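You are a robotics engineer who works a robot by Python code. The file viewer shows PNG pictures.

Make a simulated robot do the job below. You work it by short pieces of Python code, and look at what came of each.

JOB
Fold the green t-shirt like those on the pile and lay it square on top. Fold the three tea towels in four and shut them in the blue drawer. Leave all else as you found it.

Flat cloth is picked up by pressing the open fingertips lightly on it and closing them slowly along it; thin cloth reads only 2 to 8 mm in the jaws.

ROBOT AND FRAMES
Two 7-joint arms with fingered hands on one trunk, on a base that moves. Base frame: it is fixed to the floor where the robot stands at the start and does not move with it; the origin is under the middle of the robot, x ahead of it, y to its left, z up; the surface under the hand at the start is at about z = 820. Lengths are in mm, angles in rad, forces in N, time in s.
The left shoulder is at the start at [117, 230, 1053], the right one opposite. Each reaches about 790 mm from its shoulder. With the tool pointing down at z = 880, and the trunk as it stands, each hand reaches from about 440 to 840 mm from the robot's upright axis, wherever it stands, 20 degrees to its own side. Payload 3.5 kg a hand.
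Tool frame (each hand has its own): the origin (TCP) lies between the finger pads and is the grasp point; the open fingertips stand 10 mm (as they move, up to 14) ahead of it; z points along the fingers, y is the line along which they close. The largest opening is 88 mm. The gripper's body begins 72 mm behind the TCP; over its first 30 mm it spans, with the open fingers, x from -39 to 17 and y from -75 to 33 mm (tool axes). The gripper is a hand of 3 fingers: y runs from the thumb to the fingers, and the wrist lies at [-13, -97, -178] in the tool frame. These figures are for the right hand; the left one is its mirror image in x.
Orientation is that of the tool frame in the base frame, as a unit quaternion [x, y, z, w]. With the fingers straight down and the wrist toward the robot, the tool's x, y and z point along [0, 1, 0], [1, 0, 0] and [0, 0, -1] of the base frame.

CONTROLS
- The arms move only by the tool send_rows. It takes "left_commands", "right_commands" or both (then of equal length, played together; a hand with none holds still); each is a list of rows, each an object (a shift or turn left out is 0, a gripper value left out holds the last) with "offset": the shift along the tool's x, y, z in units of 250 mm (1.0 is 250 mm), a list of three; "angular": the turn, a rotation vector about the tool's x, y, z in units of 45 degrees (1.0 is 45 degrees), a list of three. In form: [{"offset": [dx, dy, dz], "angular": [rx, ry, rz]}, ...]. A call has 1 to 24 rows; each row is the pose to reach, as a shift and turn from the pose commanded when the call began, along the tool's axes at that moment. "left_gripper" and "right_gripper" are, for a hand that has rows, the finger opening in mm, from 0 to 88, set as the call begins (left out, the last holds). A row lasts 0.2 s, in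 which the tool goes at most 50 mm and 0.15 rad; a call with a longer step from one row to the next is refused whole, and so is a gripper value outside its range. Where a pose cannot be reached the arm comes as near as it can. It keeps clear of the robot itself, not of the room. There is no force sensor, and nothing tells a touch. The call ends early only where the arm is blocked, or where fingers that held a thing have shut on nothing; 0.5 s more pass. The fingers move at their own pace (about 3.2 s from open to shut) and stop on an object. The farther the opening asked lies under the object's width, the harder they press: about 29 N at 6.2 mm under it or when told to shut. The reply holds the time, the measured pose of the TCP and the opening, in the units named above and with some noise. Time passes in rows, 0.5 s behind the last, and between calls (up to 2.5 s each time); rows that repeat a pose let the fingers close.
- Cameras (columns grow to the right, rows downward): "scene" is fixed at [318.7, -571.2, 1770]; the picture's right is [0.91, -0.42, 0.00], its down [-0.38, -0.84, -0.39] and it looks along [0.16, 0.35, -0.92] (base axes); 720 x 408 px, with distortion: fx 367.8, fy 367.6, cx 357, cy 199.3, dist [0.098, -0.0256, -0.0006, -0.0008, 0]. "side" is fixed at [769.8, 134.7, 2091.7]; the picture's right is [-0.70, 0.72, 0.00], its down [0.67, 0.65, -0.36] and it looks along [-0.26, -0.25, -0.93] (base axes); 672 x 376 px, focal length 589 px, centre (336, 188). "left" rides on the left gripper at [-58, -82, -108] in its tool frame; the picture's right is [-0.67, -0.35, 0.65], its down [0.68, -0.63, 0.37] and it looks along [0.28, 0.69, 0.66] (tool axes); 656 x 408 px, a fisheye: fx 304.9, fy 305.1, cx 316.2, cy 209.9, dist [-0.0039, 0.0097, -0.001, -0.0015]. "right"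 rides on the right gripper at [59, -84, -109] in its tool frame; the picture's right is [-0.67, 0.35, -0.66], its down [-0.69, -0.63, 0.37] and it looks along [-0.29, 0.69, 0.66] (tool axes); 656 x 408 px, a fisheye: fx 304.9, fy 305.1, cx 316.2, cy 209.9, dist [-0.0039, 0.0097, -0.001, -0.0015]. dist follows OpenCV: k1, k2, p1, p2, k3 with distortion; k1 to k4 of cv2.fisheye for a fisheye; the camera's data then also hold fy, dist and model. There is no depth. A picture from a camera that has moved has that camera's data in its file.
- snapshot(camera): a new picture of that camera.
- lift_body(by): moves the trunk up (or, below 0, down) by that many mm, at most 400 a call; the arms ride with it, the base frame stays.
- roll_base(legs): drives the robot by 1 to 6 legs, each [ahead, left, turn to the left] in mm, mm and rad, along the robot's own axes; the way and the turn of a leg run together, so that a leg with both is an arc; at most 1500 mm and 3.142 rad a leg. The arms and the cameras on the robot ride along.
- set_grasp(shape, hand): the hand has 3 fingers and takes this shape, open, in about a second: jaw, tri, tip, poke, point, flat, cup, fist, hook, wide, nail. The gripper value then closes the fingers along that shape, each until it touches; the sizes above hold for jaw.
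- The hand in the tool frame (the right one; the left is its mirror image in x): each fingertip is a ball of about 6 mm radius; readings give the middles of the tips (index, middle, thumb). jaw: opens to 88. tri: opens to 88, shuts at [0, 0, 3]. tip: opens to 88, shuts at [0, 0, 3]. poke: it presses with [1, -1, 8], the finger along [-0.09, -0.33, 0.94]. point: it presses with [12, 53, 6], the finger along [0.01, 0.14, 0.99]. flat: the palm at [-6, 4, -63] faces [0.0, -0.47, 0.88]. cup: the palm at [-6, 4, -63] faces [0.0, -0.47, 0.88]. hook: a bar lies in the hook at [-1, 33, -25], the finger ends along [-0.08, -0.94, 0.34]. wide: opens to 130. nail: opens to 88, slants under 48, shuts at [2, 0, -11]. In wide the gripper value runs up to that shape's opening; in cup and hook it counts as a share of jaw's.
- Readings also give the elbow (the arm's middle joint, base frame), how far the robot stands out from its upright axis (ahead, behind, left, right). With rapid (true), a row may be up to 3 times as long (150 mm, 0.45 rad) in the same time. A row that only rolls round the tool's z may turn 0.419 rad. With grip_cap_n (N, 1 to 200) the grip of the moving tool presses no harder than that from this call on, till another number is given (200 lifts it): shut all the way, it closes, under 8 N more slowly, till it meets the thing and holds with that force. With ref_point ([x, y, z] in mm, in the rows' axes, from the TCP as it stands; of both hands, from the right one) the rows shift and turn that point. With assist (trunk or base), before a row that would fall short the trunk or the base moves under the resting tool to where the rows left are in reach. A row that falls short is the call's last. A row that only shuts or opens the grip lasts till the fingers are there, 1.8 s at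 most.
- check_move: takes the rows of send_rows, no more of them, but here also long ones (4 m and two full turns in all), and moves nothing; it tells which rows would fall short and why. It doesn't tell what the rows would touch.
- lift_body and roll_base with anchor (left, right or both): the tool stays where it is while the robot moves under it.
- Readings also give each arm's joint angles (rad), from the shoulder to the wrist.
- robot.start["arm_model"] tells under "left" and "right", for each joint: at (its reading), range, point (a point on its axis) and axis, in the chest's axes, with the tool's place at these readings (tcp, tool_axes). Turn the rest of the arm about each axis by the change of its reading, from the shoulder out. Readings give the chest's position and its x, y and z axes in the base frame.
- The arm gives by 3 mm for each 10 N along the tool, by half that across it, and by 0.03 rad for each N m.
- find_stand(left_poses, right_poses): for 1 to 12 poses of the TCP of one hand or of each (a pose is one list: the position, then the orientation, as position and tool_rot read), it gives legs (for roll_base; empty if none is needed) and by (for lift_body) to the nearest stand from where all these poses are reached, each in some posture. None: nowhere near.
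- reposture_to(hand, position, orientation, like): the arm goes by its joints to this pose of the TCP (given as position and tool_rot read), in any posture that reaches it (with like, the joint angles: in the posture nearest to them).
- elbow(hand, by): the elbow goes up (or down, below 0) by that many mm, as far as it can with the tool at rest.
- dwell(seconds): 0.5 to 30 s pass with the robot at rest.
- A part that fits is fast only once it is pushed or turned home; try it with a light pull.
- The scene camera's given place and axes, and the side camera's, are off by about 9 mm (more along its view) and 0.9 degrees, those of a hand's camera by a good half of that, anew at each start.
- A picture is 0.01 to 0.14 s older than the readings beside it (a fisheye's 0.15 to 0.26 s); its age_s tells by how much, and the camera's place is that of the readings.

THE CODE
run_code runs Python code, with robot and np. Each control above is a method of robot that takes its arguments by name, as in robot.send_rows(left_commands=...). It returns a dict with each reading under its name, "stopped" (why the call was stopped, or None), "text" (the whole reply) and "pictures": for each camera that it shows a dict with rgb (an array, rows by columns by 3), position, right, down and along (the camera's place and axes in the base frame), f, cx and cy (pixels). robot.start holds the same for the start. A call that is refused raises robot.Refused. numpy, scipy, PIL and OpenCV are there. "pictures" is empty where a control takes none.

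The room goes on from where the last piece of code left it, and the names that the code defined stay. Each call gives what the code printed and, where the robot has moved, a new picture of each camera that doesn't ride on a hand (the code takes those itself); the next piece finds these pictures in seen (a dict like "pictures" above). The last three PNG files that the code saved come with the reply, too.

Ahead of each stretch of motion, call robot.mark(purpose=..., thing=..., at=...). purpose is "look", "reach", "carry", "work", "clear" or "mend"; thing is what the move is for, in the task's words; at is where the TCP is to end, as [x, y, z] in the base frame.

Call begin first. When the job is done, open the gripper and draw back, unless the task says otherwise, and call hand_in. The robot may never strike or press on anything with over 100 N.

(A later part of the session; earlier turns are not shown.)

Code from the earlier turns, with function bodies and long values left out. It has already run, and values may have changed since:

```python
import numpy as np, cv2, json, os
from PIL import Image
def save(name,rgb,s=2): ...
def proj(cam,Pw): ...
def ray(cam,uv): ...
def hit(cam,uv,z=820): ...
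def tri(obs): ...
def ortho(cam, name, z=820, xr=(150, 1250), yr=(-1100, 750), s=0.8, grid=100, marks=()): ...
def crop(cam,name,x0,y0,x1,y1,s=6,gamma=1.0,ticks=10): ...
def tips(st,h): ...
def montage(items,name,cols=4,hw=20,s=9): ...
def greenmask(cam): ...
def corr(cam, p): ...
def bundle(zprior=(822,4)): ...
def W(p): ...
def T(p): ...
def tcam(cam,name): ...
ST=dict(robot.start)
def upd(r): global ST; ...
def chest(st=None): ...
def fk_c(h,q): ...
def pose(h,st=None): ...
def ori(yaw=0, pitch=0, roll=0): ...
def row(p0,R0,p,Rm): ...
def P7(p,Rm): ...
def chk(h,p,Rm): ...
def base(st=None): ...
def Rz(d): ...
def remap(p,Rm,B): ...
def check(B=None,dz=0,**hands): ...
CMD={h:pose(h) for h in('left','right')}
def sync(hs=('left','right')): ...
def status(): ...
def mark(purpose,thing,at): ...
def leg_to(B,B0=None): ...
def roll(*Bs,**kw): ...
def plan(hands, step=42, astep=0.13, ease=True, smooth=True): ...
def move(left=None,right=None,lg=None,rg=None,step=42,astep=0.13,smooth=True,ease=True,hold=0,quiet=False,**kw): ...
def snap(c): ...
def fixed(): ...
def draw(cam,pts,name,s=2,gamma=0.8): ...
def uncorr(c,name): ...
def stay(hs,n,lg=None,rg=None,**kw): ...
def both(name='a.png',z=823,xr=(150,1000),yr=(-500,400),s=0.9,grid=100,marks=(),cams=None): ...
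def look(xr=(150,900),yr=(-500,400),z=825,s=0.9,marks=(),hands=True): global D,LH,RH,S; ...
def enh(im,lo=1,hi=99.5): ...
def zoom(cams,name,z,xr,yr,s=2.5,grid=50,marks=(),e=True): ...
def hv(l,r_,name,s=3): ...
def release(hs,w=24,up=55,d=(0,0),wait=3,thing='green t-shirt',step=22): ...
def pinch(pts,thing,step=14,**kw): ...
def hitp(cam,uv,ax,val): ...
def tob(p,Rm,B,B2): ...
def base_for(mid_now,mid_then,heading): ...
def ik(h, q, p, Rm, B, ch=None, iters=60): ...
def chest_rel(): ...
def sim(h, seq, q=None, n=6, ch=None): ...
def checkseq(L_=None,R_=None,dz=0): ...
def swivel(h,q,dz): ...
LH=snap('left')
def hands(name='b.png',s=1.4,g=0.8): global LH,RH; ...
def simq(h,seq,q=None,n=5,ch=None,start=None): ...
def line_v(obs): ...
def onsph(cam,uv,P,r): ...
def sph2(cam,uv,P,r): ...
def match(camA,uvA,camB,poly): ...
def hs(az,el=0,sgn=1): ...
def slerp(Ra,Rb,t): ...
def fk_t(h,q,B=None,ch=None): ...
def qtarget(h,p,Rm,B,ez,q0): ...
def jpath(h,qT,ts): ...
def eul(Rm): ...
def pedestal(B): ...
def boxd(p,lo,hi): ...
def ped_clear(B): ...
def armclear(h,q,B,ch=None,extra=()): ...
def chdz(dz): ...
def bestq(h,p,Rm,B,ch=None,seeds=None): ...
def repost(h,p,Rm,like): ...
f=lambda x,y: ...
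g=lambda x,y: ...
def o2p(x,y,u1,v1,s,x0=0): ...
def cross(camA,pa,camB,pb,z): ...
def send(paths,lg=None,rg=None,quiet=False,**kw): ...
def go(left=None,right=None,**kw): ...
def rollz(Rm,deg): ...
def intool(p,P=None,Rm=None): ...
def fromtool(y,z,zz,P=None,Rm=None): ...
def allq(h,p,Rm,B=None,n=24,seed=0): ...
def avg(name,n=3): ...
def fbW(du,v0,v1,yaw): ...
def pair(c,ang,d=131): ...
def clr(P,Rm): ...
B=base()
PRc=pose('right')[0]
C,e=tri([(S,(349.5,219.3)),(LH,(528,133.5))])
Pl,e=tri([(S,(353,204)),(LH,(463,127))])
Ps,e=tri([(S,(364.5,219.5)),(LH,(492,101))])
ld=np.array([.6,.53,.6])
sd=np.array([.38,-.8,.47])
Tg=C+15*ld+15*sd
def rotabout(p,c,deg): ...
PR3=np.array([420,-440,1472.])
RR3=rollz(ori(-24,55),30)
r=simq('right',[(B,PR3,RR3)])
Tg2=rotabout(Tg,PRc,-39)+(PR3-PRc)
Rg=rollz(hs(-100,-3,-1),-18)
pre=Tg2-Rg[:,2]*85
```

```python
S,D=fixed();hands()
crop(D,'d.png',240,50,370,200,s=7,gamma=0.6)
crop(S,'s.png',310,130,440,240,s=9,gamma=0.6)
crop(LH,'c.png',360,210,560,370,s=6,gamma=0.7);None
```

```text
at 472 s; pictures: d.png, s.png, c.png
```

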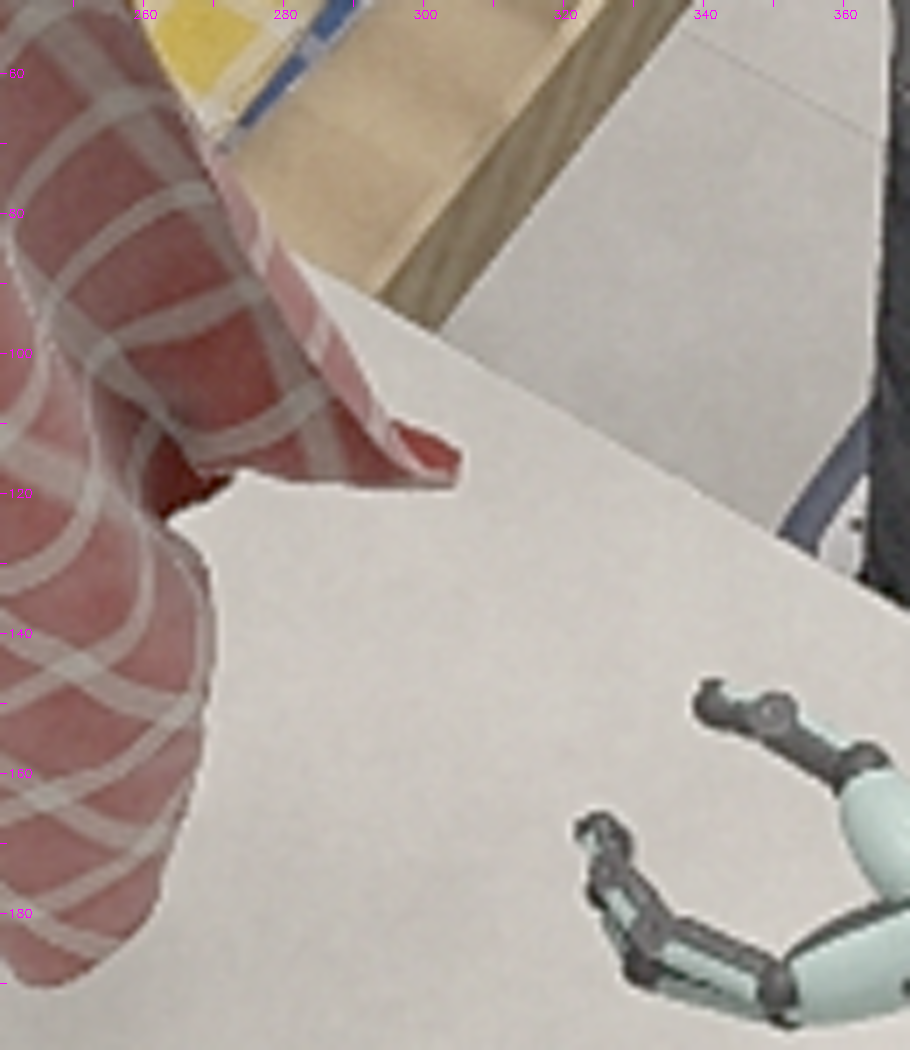

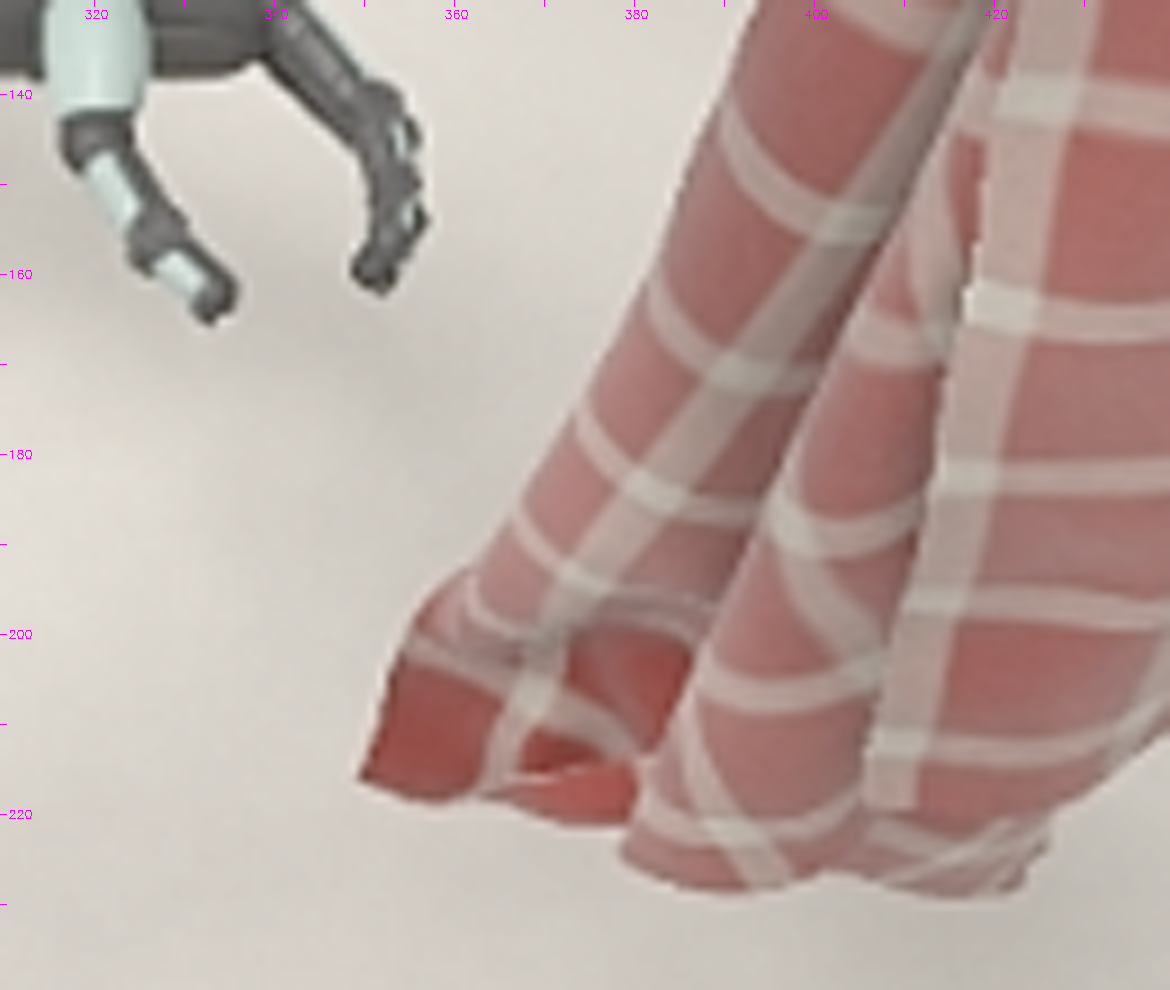

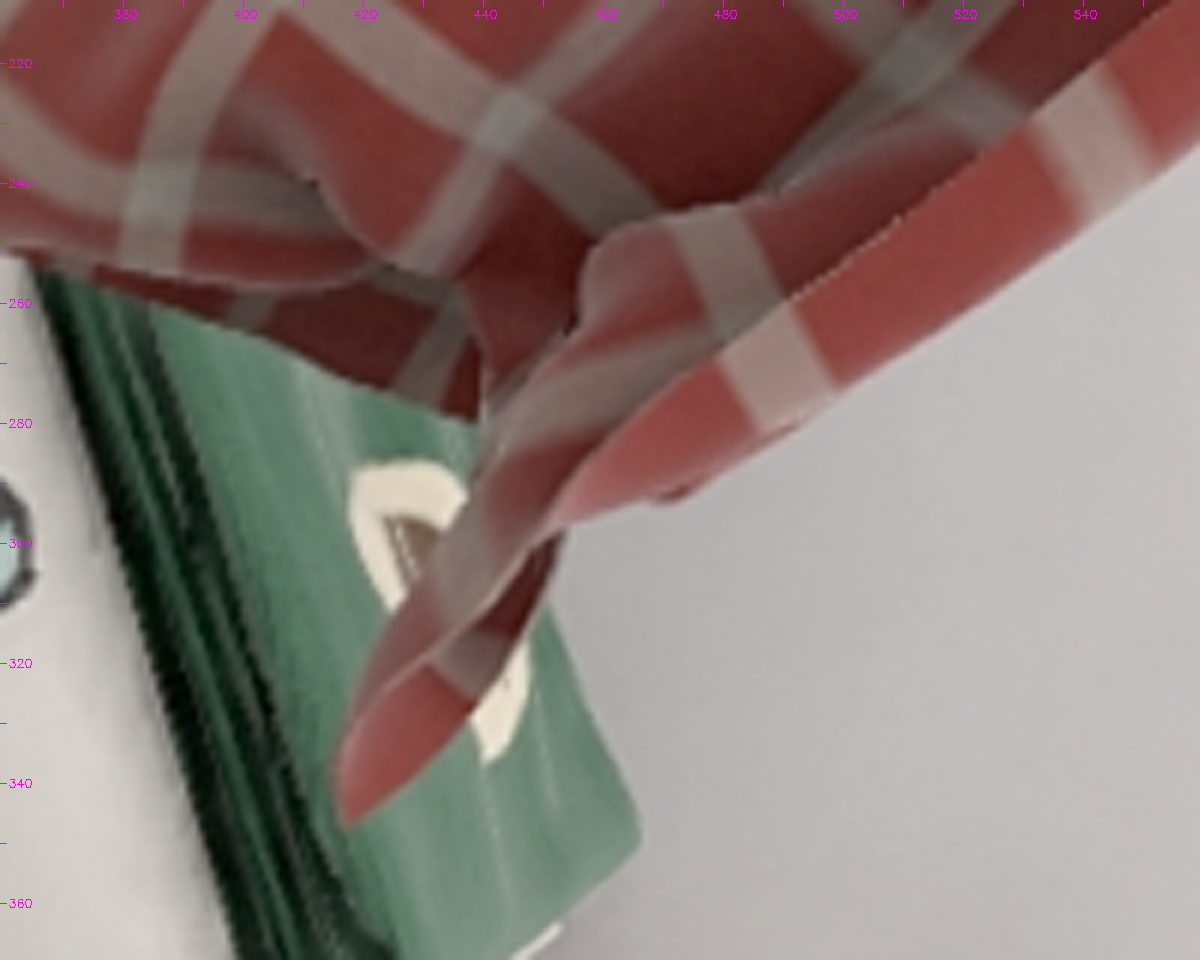

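```python
PRc=pose('right')[0]
C,e=tri([(S,(349.3,216)),(LH,(418,347)),(D,(305,114.5))]);print('C',C.round(1),np.round(e,1),np.linalg.norm(C-PRc))
Pl,e=tri([(S,(355,201)),(LH,(440,311))]);print('long45',Pl.round(),e,proj(D,Pl).round(),np.linalg.norm(Pl-C))
Ps,e=tri([(S,(363.5,217.5)),(LH,(443,321))]);print('short30',Ps.round(),e,proj(D,Ps).round(),np.linalg.norm(Ps-C))
for uv in ((416,337),(421,327),(430,320)): print('lh',match(LH,uv,S,[(349.3,216),(351.5,210),(353,204),(356,198),(361,193)]))
for uv in ((428,338),(436,329)): print('sh',match(LH,uv,S,[(349.3,216),(354,218),(359,218.5),(364,218)]))
Tg=C+15*ld+15*sd
for az,el,ro in ((-75,0,-15),(-82,0,-22),(-88,-3,-25),(-88,-3,-35),(-80,-10,-15)):
    Rm=rollz(hs(az,el,-1),ro);pre=Tg-Rm[:,2]*45
    r=simq('left',[(B,pre,Rm),(B,Tg,Rm)],n=6)
    print(az,el,ro,'E %.0f M %.2f'%(r['E'],r['M']),r['q'].round(2),fk_t('left',r['Q'][5])[2][3].round(),fk_t('left',r['q'])[2][3].round(),fk_t('left',r['q'])[2][5].round(),[intool(p,Tg,Rm).tolist() for p in (C,Pl,Ps)])
```

```text
C [ 339.2 -383.3 1024.7] [0.4 0.4 0.4] 458.2263324552718
long45 [ 361. -373. 1056.] [0.18625599023169276, 0.1862559902316419] [302. 118.] 39.431227148902536
short30 [ 355. -409. 1044.] [2.1382053893755297, 2.138205389375428] [289. 110.] 35.619972129076274
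lh (0.0, array([ 348., -378., 1029.]), array([351., 211.]))
lh (0.1, array([ 354., -373., 1037.]), array([352., 206.]))
lh (0.0, array([ 357., -373., 1046.]), array([353., 204.]))
sh (0.0, array([ 344., -395., 1031.]), array([354., 218.]))
sh (0.0, array([ 348., -403., 1037.]), array([358., 218.]))
-75 0 -15 E 0 M 0.08 [ 1.18  0.43 -0.64  2.17  0.64 -1.42  2.92] [177.  30. 877.] [190. -11. 881.] [ 209. -239. 1054.] [[19.0, -9.0, -8.0], [-17.0, 6.0, -12.0], [-2.0, -5.0, 21.0]]
-82 0 -22 E 0 M 0.11 [ 1.23  0.53 -0.62  2.13  0.85 -1.3   2.89] [182.  55. 904.] [198.  12. 904.] [ 231. -222. 1066.] [[20.0, -7.0, -6.0], [-18.0, 3.0, -13.0], [-2.0, -3.0, 22.0]]
-88 -3 -25 E 0 M 0.20 [ 1.3   0.62 -0.64  2.07  1.06 -1.21  2.8 ] [189.  72. 935.] [206.  30. 932.] [ 250. -212. 1081.] [[21.0, -6.0, -4.0], [-16.0, 1.0, -14.0], [-4.0, -1.0, 22.0]]
-88 -3 -35 E 0 M 0.06 [ 1.39  0.67 -0.69  2.04  1.22 -1.23  2.94] [196.  78. 963.] [214.  37. 961.] [ 257. -213. 1097.] [[22.0, -3.0, -4.0], [-16.0, -2.0, -14.0], [-3.0, -2.0, 22.0]]
-80 -10 -15 E 0 M 0.11 [ 1.35  0.59 -0.7   2.13  0.91 -1.43  2.89] [200.  58. 946.] [214.  17. 941.] [ 223. -232. 1085.] [[20.0, -9.0, -4.0], [-15.0, 6.0, -15.0], [-6.0, -4.0, 21.0]]
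at 472 s; pictures: none, as the robot has not moved
```

```python
Rg=rollz(hs(-85,-1,-1),-22);Pg=np.array([355,-388.5,1040.5])-Rg@np.array([1,0,2.5]);pre=Pg+Rg@np.array([0,-1,-40.])
go(left=[(pre,Rg)],lg=38,step=28)
S,D=fixed();hands()
a=crop(S,None,310,160,400,235,s=9,gamma=0.6);b=crop(LH,None,280,190,460,359,s=4,gamma=0.7)
Image.fromarray(np.hstack([a,b[:a.shape[0]]])).save('c.png')
```

```text
rows 5
t=473.1 base=[-1.751e+02 -2.997e+02 -2.000e-01] stopped=None
 l p=[ 350.2 -346.9 1041.7] err=[-0.5 -0.7 -0.8] rot_err=0.003 w=38.1 elbow=[185.  54. 912.] q=[ 1.18  0.67 -0.55  2.18  1.01 -1.21  2.77]
 r p=[ 418.8 -440.4 1472.3] err=[-1.2 -0.4  0.3] rot_err=0.003 w=0.0 elbow=[ 106. -486. 1310.] q=[ 2.79  0.54 -1.48  0.65  1.38 -2.05  2.01]
at 473 s; pictures: scene, side, b.png, c.png
```

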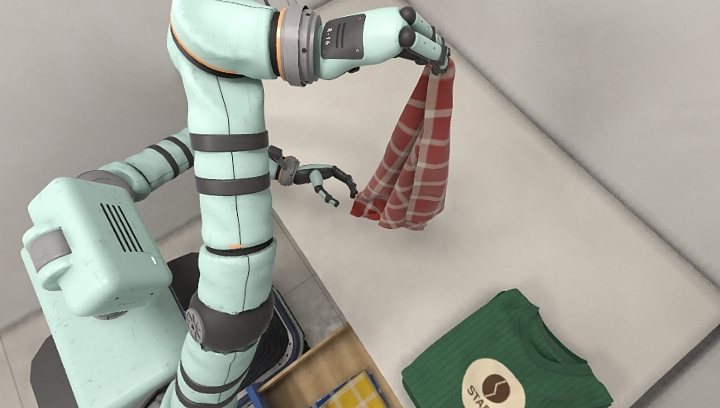

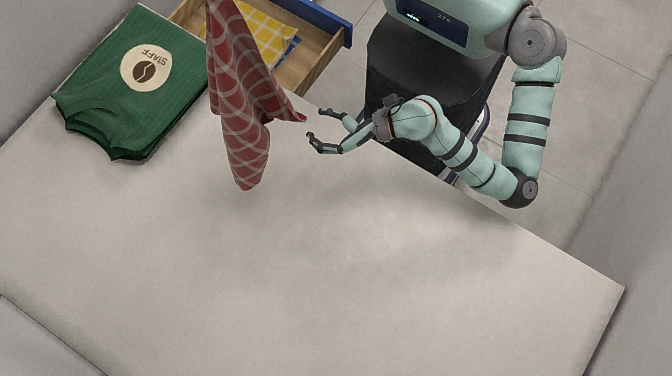

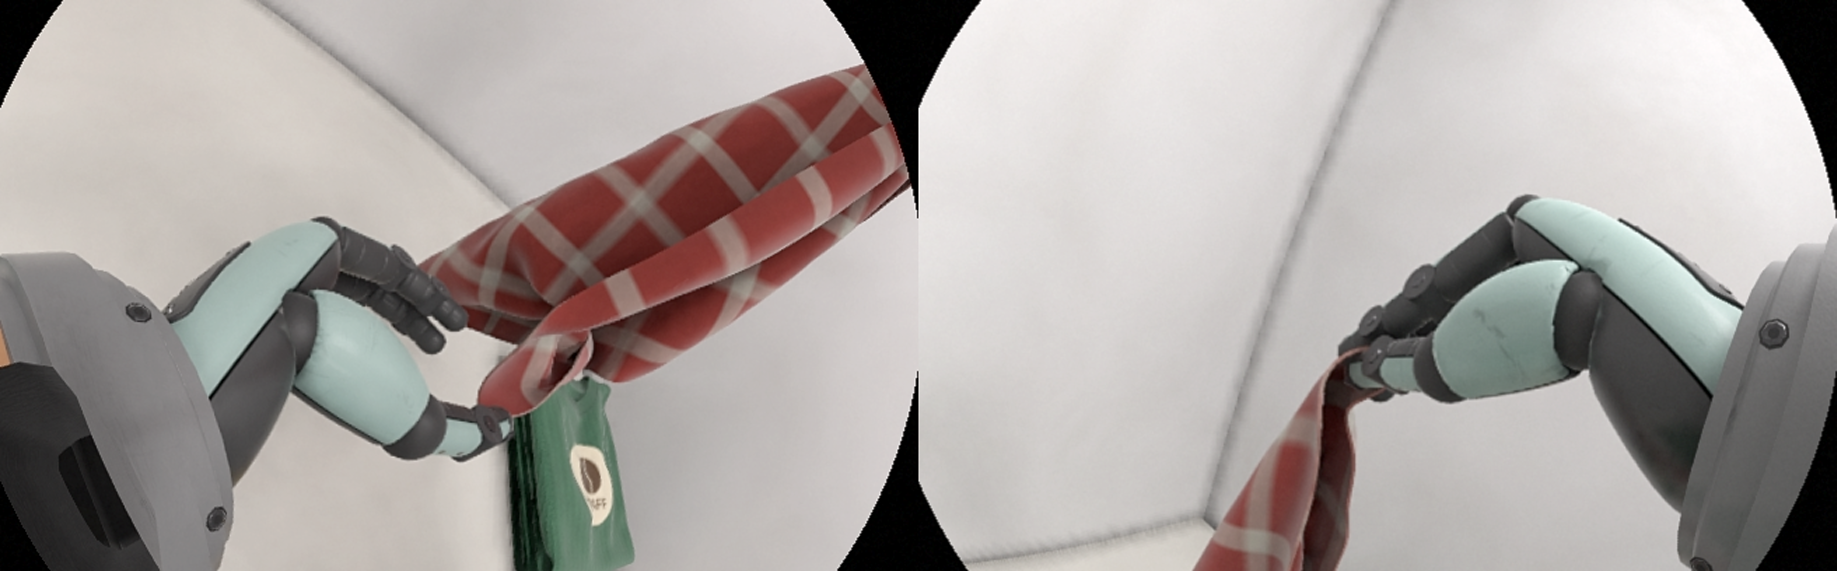

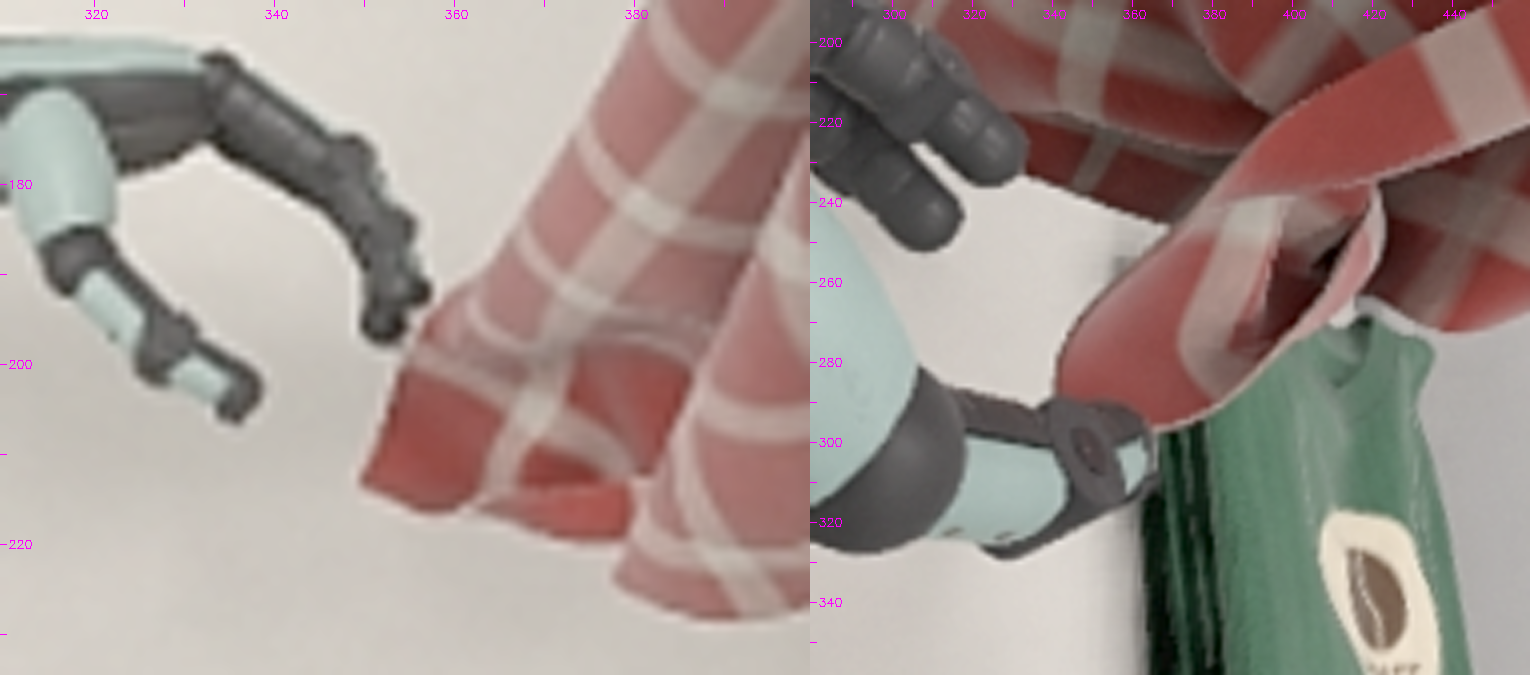

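```python
S,D=avg('scene',2),avg('side',2);hands()
a=crop(S,None,335,180,395,230,s=14,gamma=0.6);b=crop(D,None,275,95,335,145,s=14,gamma=0.6)
Image.fromarray(np.hstack([a,b])).save('c.png')
P0,R0=pose('left')
for nm,obs in (('C',[(S,(349.5,213)),(D,(307,118))]),('long45',[(S,(355,199)),(LH,(373,243))]),('short30',[(S,(363.5,215)),(LH,(386,286))])):
    p,e=tri(obs);print(nm,p.round(),np.round(e,1),intool(p,P0,R0),proj(LH,p).round(),proj(D,p).round())
for uv in ((341,283),(345,271),(357,256)): e,q,_=match(LH,uv,S,[(349.5,213),(351.5,208),(353,202),(356,196),(361,191)]);print('lh',e,q,intool(q,P0,R0))
for uv in ((366,297),(378,293)): e,q,_=match(LH,uv,S,[(349.5,213),(354,215.5),(359,216.5),(364,215.5)]);print('sh',e,q,intool(q,P0,R0))
```

```text
C [ 343. -377. 1021.] [0.9 0.9] [22. -2. 29.] [337. 300.] [307. 118.]
long45 [ 365. -369. 1055.] [1.1 1.1] [-18.   7.  23.] [373. 245.] [303. 120.]
short30 [ 357. -405. 1041.] [3.3 3.3] [-1.  2. 59.] [386. 281.] [290. 112.]
lh 0.0 [ 351. -373. 1028.] [13.  4. 26.]
lh 0.0 [ 356. -370. 1034.] [ 5.  6. 24.]
lh 0.0 [ 361. -368. 1045.] [-7.  7. 22.]
sh 0.0 [ 344. -388. 1035.] [ 9. -7. 41.]
sh 0.0 [ 347. -396. 1040.] [ 4. -7. 49.]
at 473 s; pictures: b.png, c.png
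```

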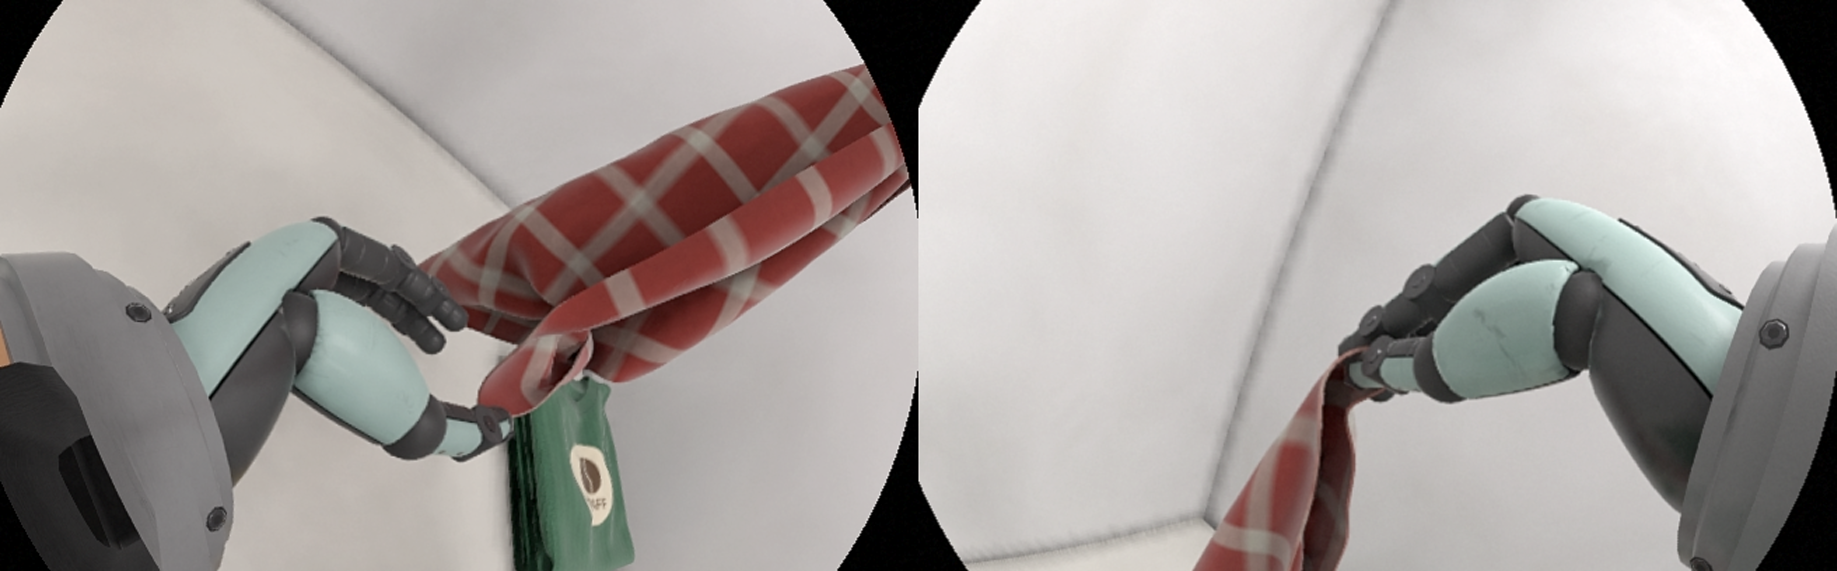

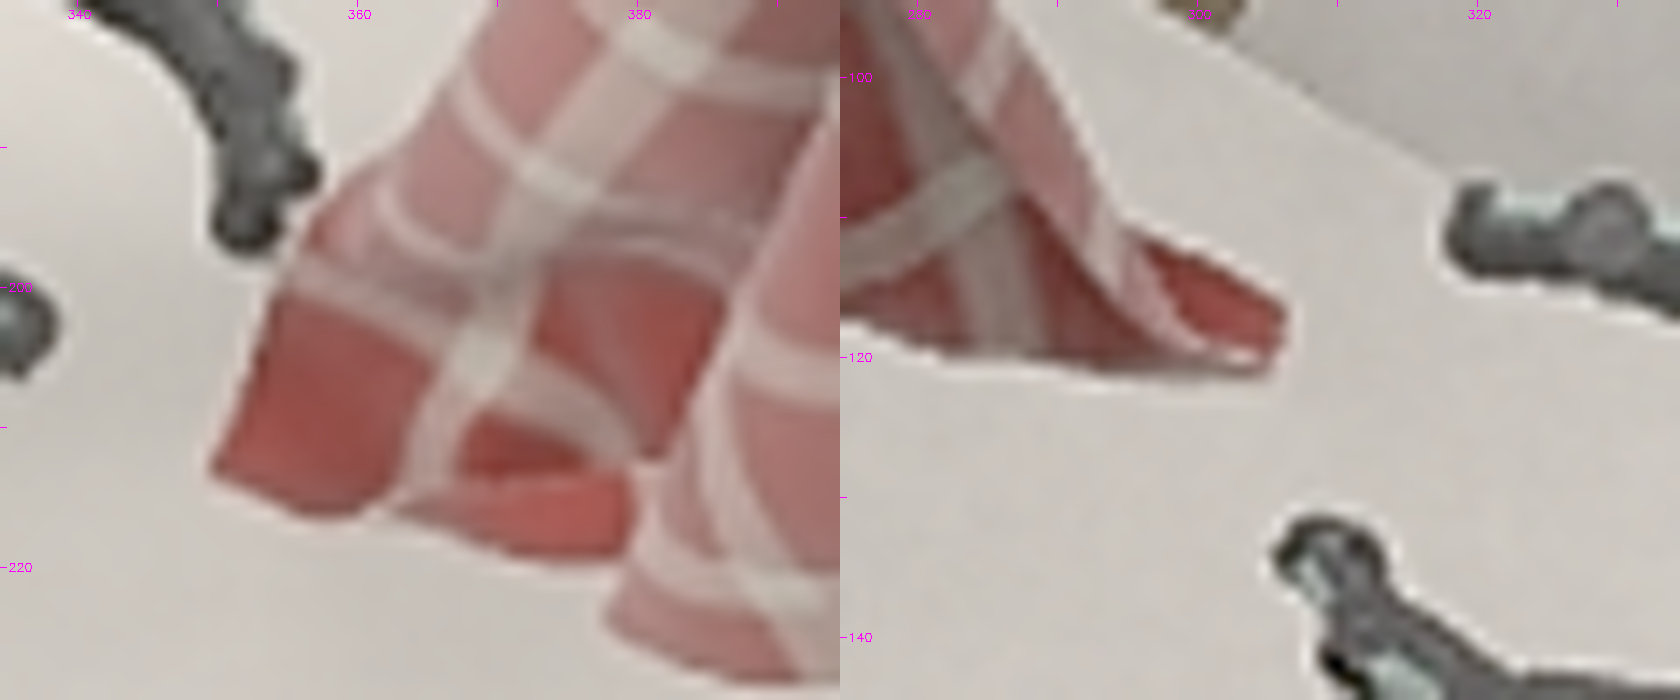

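```python
Pc=CMD['left'][0].copy()
go(left=[(Pc+Rg@np.array([-4.5,2,36.5]),Rg)],step=16)
S,D=avg('scene',2),avg('side',2);hands()
a=crop(S,None,325,175,395,230,s=12,gamma=0.6);b=crop(LH,None,270,190,435,355,s=4,gamma=0.7)
Image.fromarray(np.hstack([a,b])).save('c.png')
print(proj(S,pose('left')[0]+Rg@np.array([1,0,3])))
```

```text
rows 4
t=474.4 base=[-1.751e+02 -2.997e+02 -2.000e-01] stopped=None
 l p=[ 356.8 -382.7 1044.7] err=[-0.6 -0.3 -0.6] rot_err=0.003 w=38.1 elbow=[198.  13. 906.] q=[ 1.23  0.54 -0.57  2.09  0.96 -1.26  2.77]
 r p=[ 418.8 -440.8 1472.3] err=[-1.2 -0.8  0.3] rot_err=0.003 w=0.0 elbow=[ 106. -486. 1310.] q=[ 2.79  0.54 -1.48  0.64  1.38 -2.05  2.01]
[356.72734409 208.87710603]
at 474 s; pictures: scene, side, b.png, c.png
```

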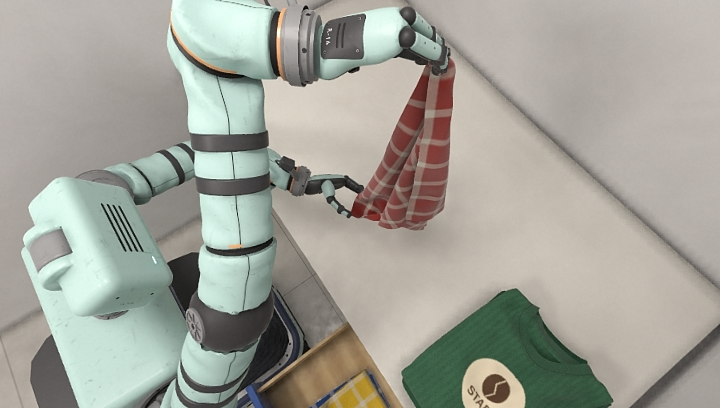

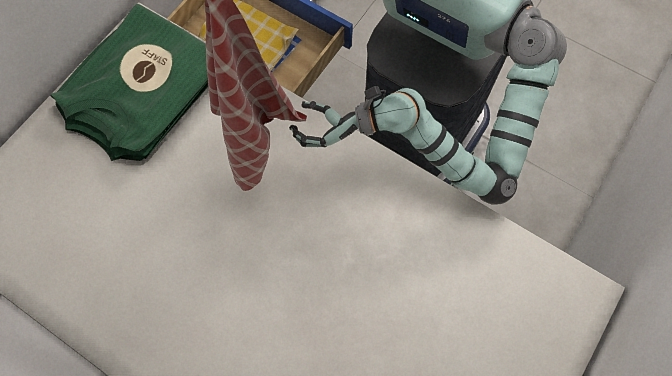

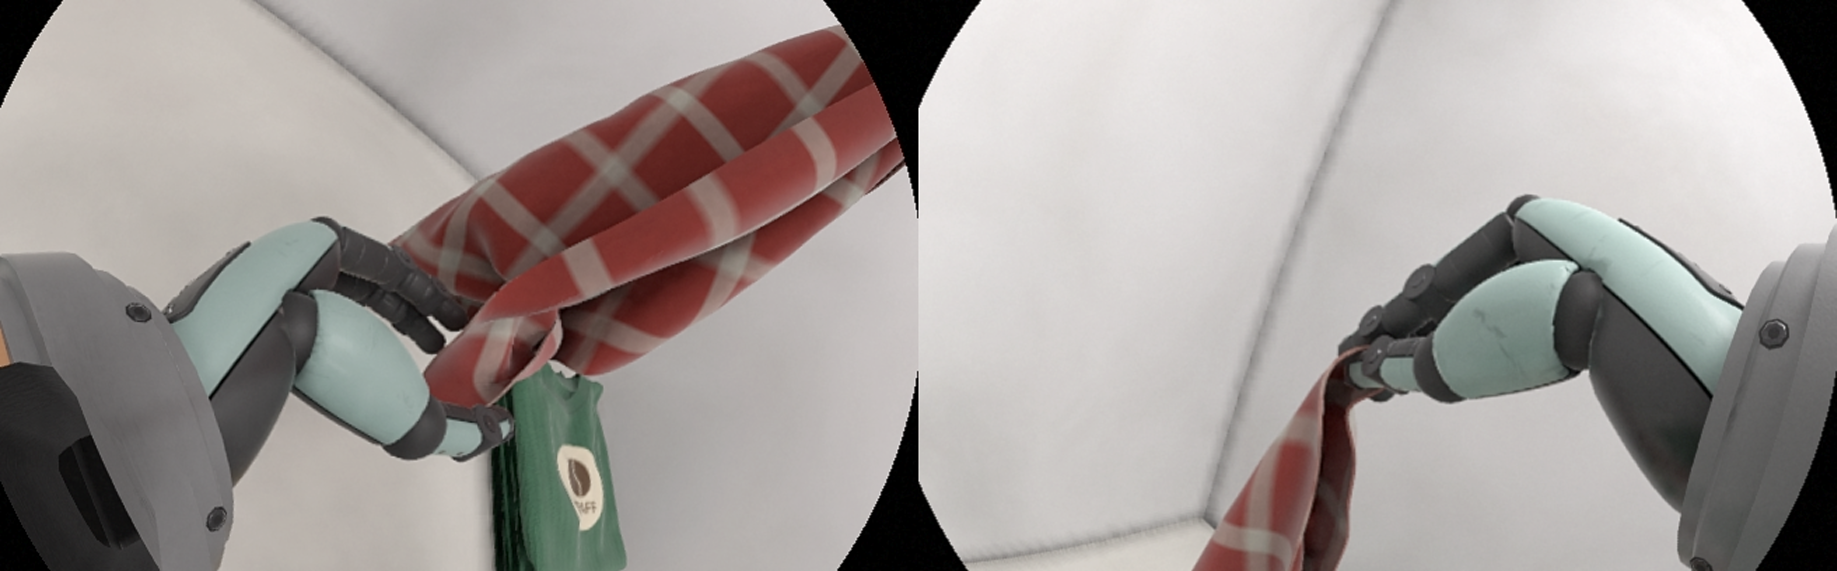

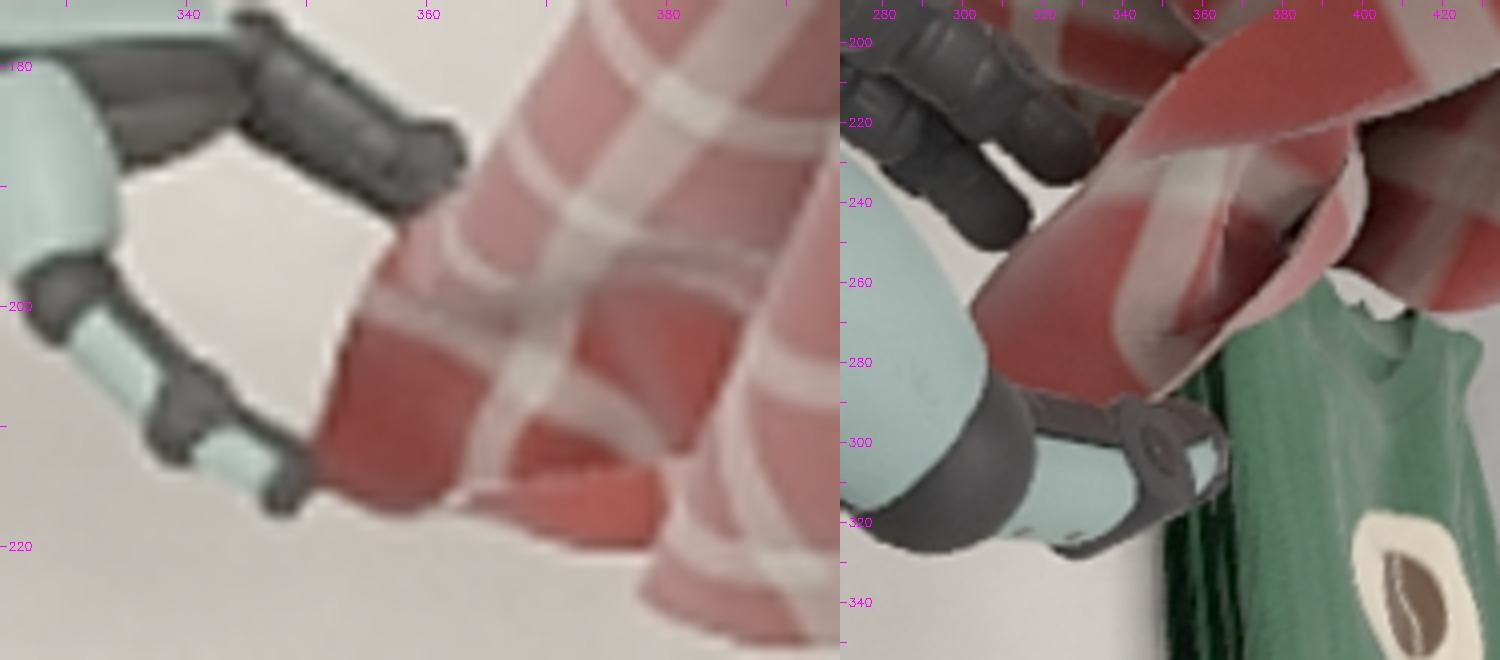

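```python
mark('work','red tea towel',CMD['left'][0])
stay(['left'],1,lg=0);print(ST['left_fingertips'],np.linalg.norm(pose('left')[0]-pose('right')[0]))
hands('a.png')
PLs=np.array([425,50,1193.]);PRs=np.array([425,-398,1193.]);RLs=ori(-2,43,8);RRs=ori(0,45)
qL,e,el=qtarget('left',PLs,RLs,B,1030,np.array([1.1,1.3,.1,1.8,1.3,-1.3,.8]));print(qL.round(2),e,el.round())
JL=jpath('left',qL,[.2,.45,.73,1]);ts=[.3,.55,.8,1]
PL_=[(372,-290,1060),(395,-170,1095),(415,-40,1145),PLs];PR_=[(422,-436,1455),(424,-424,1400),(425,-410,1305),PRs]
WL=[(np.array(p,float),j[1]) for p,j in zip(PL_,JL)];WR=[(np.array(p,float),slerp(CMD['right'][1],RRs,t)) for p,t in zip(PR_,ts)]
print([round(np.linalg.norm(a[0]-b[0])) for a,b in zip(WL,WR)])
sim('left',[(B,p,R_) for p,R_ in WL],n=3);sim('right',[(B,p,R_) for p,R_ in WR],n=3)
print(check(left=WL,right=WR))
```

```text
rows 1
t=477.0 base=[-1.751e+02 -2.997e+02 -2.000e-01] stopped=None
 l p=[ 356.7 -382.7 1044.8] err=[-0.7 -0.3 -0.5] rot_err=0.003 w=0.0 elbow=[197.  14. 906.] q=[ 1.23  0.54 -0.57  2.09  0.96 -1.26  2.77]
 r p=[ 418.8 -440.7 1472.3] err=[-1.2 -0.7  0.3] rot_err=0.003 w=0.0 elbow=[ 106. -486. 1310.] q=[ 2.79  0.54 -1.48  0.65  1.38 -2.05  2.01]
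[[-5.6, 0.2, 3.0], [8.3, 1.2, 3.7], [1.0, -5.1, 3.0]] 435.8625127262036
[ 1.22  1.24  0.04  1.95  1.29 -1.73  1.04] 0.20042228419991248 [ 117.  183. 1029.]
[424, 398, 403, 448]
l [ 372. -290. 1060.] e=0 elbow [182.  94. 948.] v 43..94 zmin 920 wrist [ 231. -144. 1103.] [ 1.23  0.84 -0.51  2.23  1.04 -1.35  2.59]
l [ 395. -170. 1095.] e=0 elbow [ 132.  170. 1015.] v 123..170 zmin 974 wrist [ 226.  -64. 1153.] [ 1.23  1.2  -0.39  2.23  1.2  -1.34  2.21]
l [ 415.  -40. 1145.] e=0 elbow [  68.  210. 1075.] v 188..210 zmin 1041 wrist [ 225.   12. 1211.] [ 1.22  1.52 -0.29  2.1   1.32 -1.28  1.65]
l [ 425.   50. 1193.] e=0 elbow [  52.  213. 1103.] v 212..213 zmin 1088 wrist [ 227.   45. 1256.] [ 1.33  1.61 -0.33  1.96  1.31 -1.35  1.16]
r [ 422. -436. 1455.] e=0 elbow [ 111. -545. 1309.] v -545..-506 zmin 1309 wrist [ 234. -354. 1485.] [ 2.75  0.74 -1.42  0.99  1.43 -1.96  1.91]
r [ 424. -424. 1400.] e=0 elbow [ 119. -600. 1292.] v -600..-566 zmin 1292 wrist [ 226. -375. 1437.] [ 2.66  0.91 -1.39  1.34  1.47 -1.89  1.9 ]
r [ 425. -410. 1305.] e=0 elbow [ 128. -650. 1260.] v -650..-619 zmin 1260 wrist [ 223. -395. 1352.] [ 2.53  1.07 -1.38  1.71  1.43 -1.76  1.92]
r [ 425. -398. 1193.] e=0 elbow [ 141. -682. 1221.] v -682..-663 zmin 1221 wrist [ 226. -410. 1250.] [ 2.35  1.16 -1.42  2.01  1.26 -1.62  1.98]
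every row is in reach
at 478 s; pictures: scene, side, a.png
```

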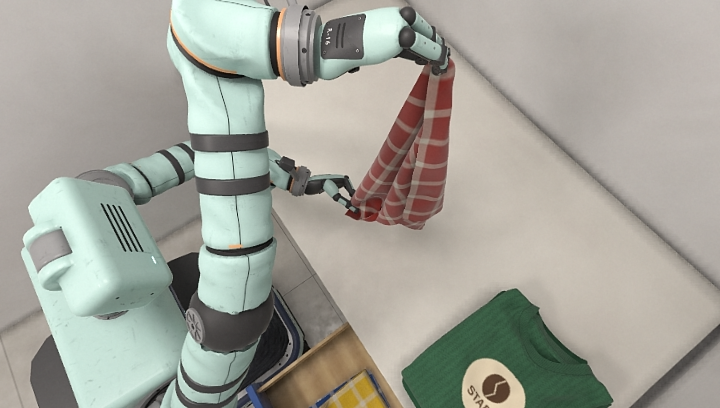

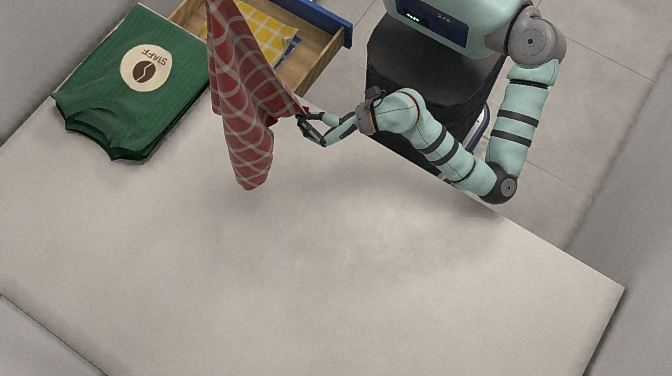

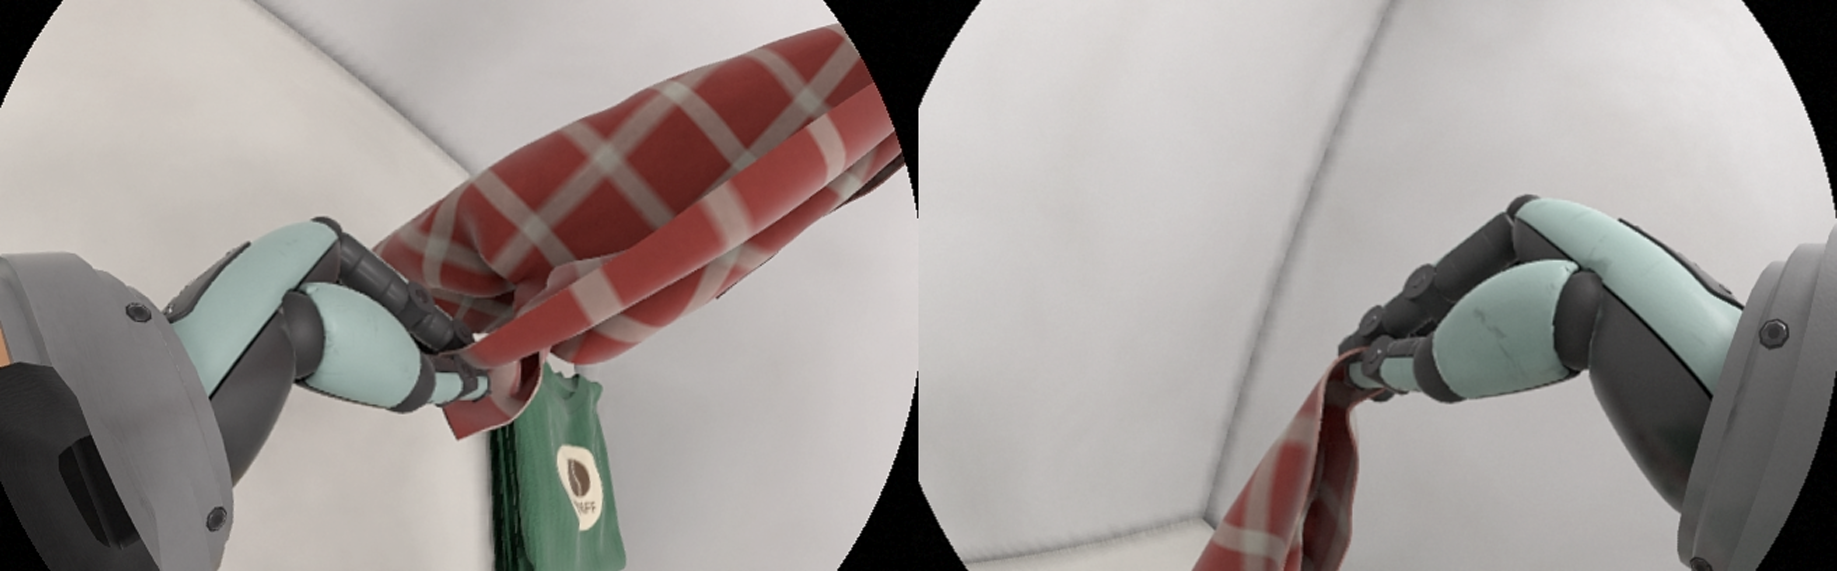

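```python
mark('work','red tea towel',PLs)
go(left=WL,right=WR,step=34,astep=0.12)
S,D=avg('scene',2),avg('side',2);hands()
```

```text
rows 18
t=482.5 base=[-1.751e+02 -2.997e+02 -2.000e-01] stopped=None
 l p=[ 424.3   49.3 1193. ] err=[-0.7 -0.7  0. ] rot_err=0.008 w=0.0 elbow=[  54.  210. 1103.] q=[ 1.34  1.6  -0.33  1.96  1.31 -1.37  1.16]
 r p=[ 423.4 -397.1 1192.1] err=[-1.6  0.9 -0.9] rot_err=0.006 w=0.0 elbow=[ 138. -684. 1225.] q=[ 2.37  1.17 -1.44  2.01  1.25 -1.62  2.  ]
at 484 s; pictures: scene, side, b.png
```

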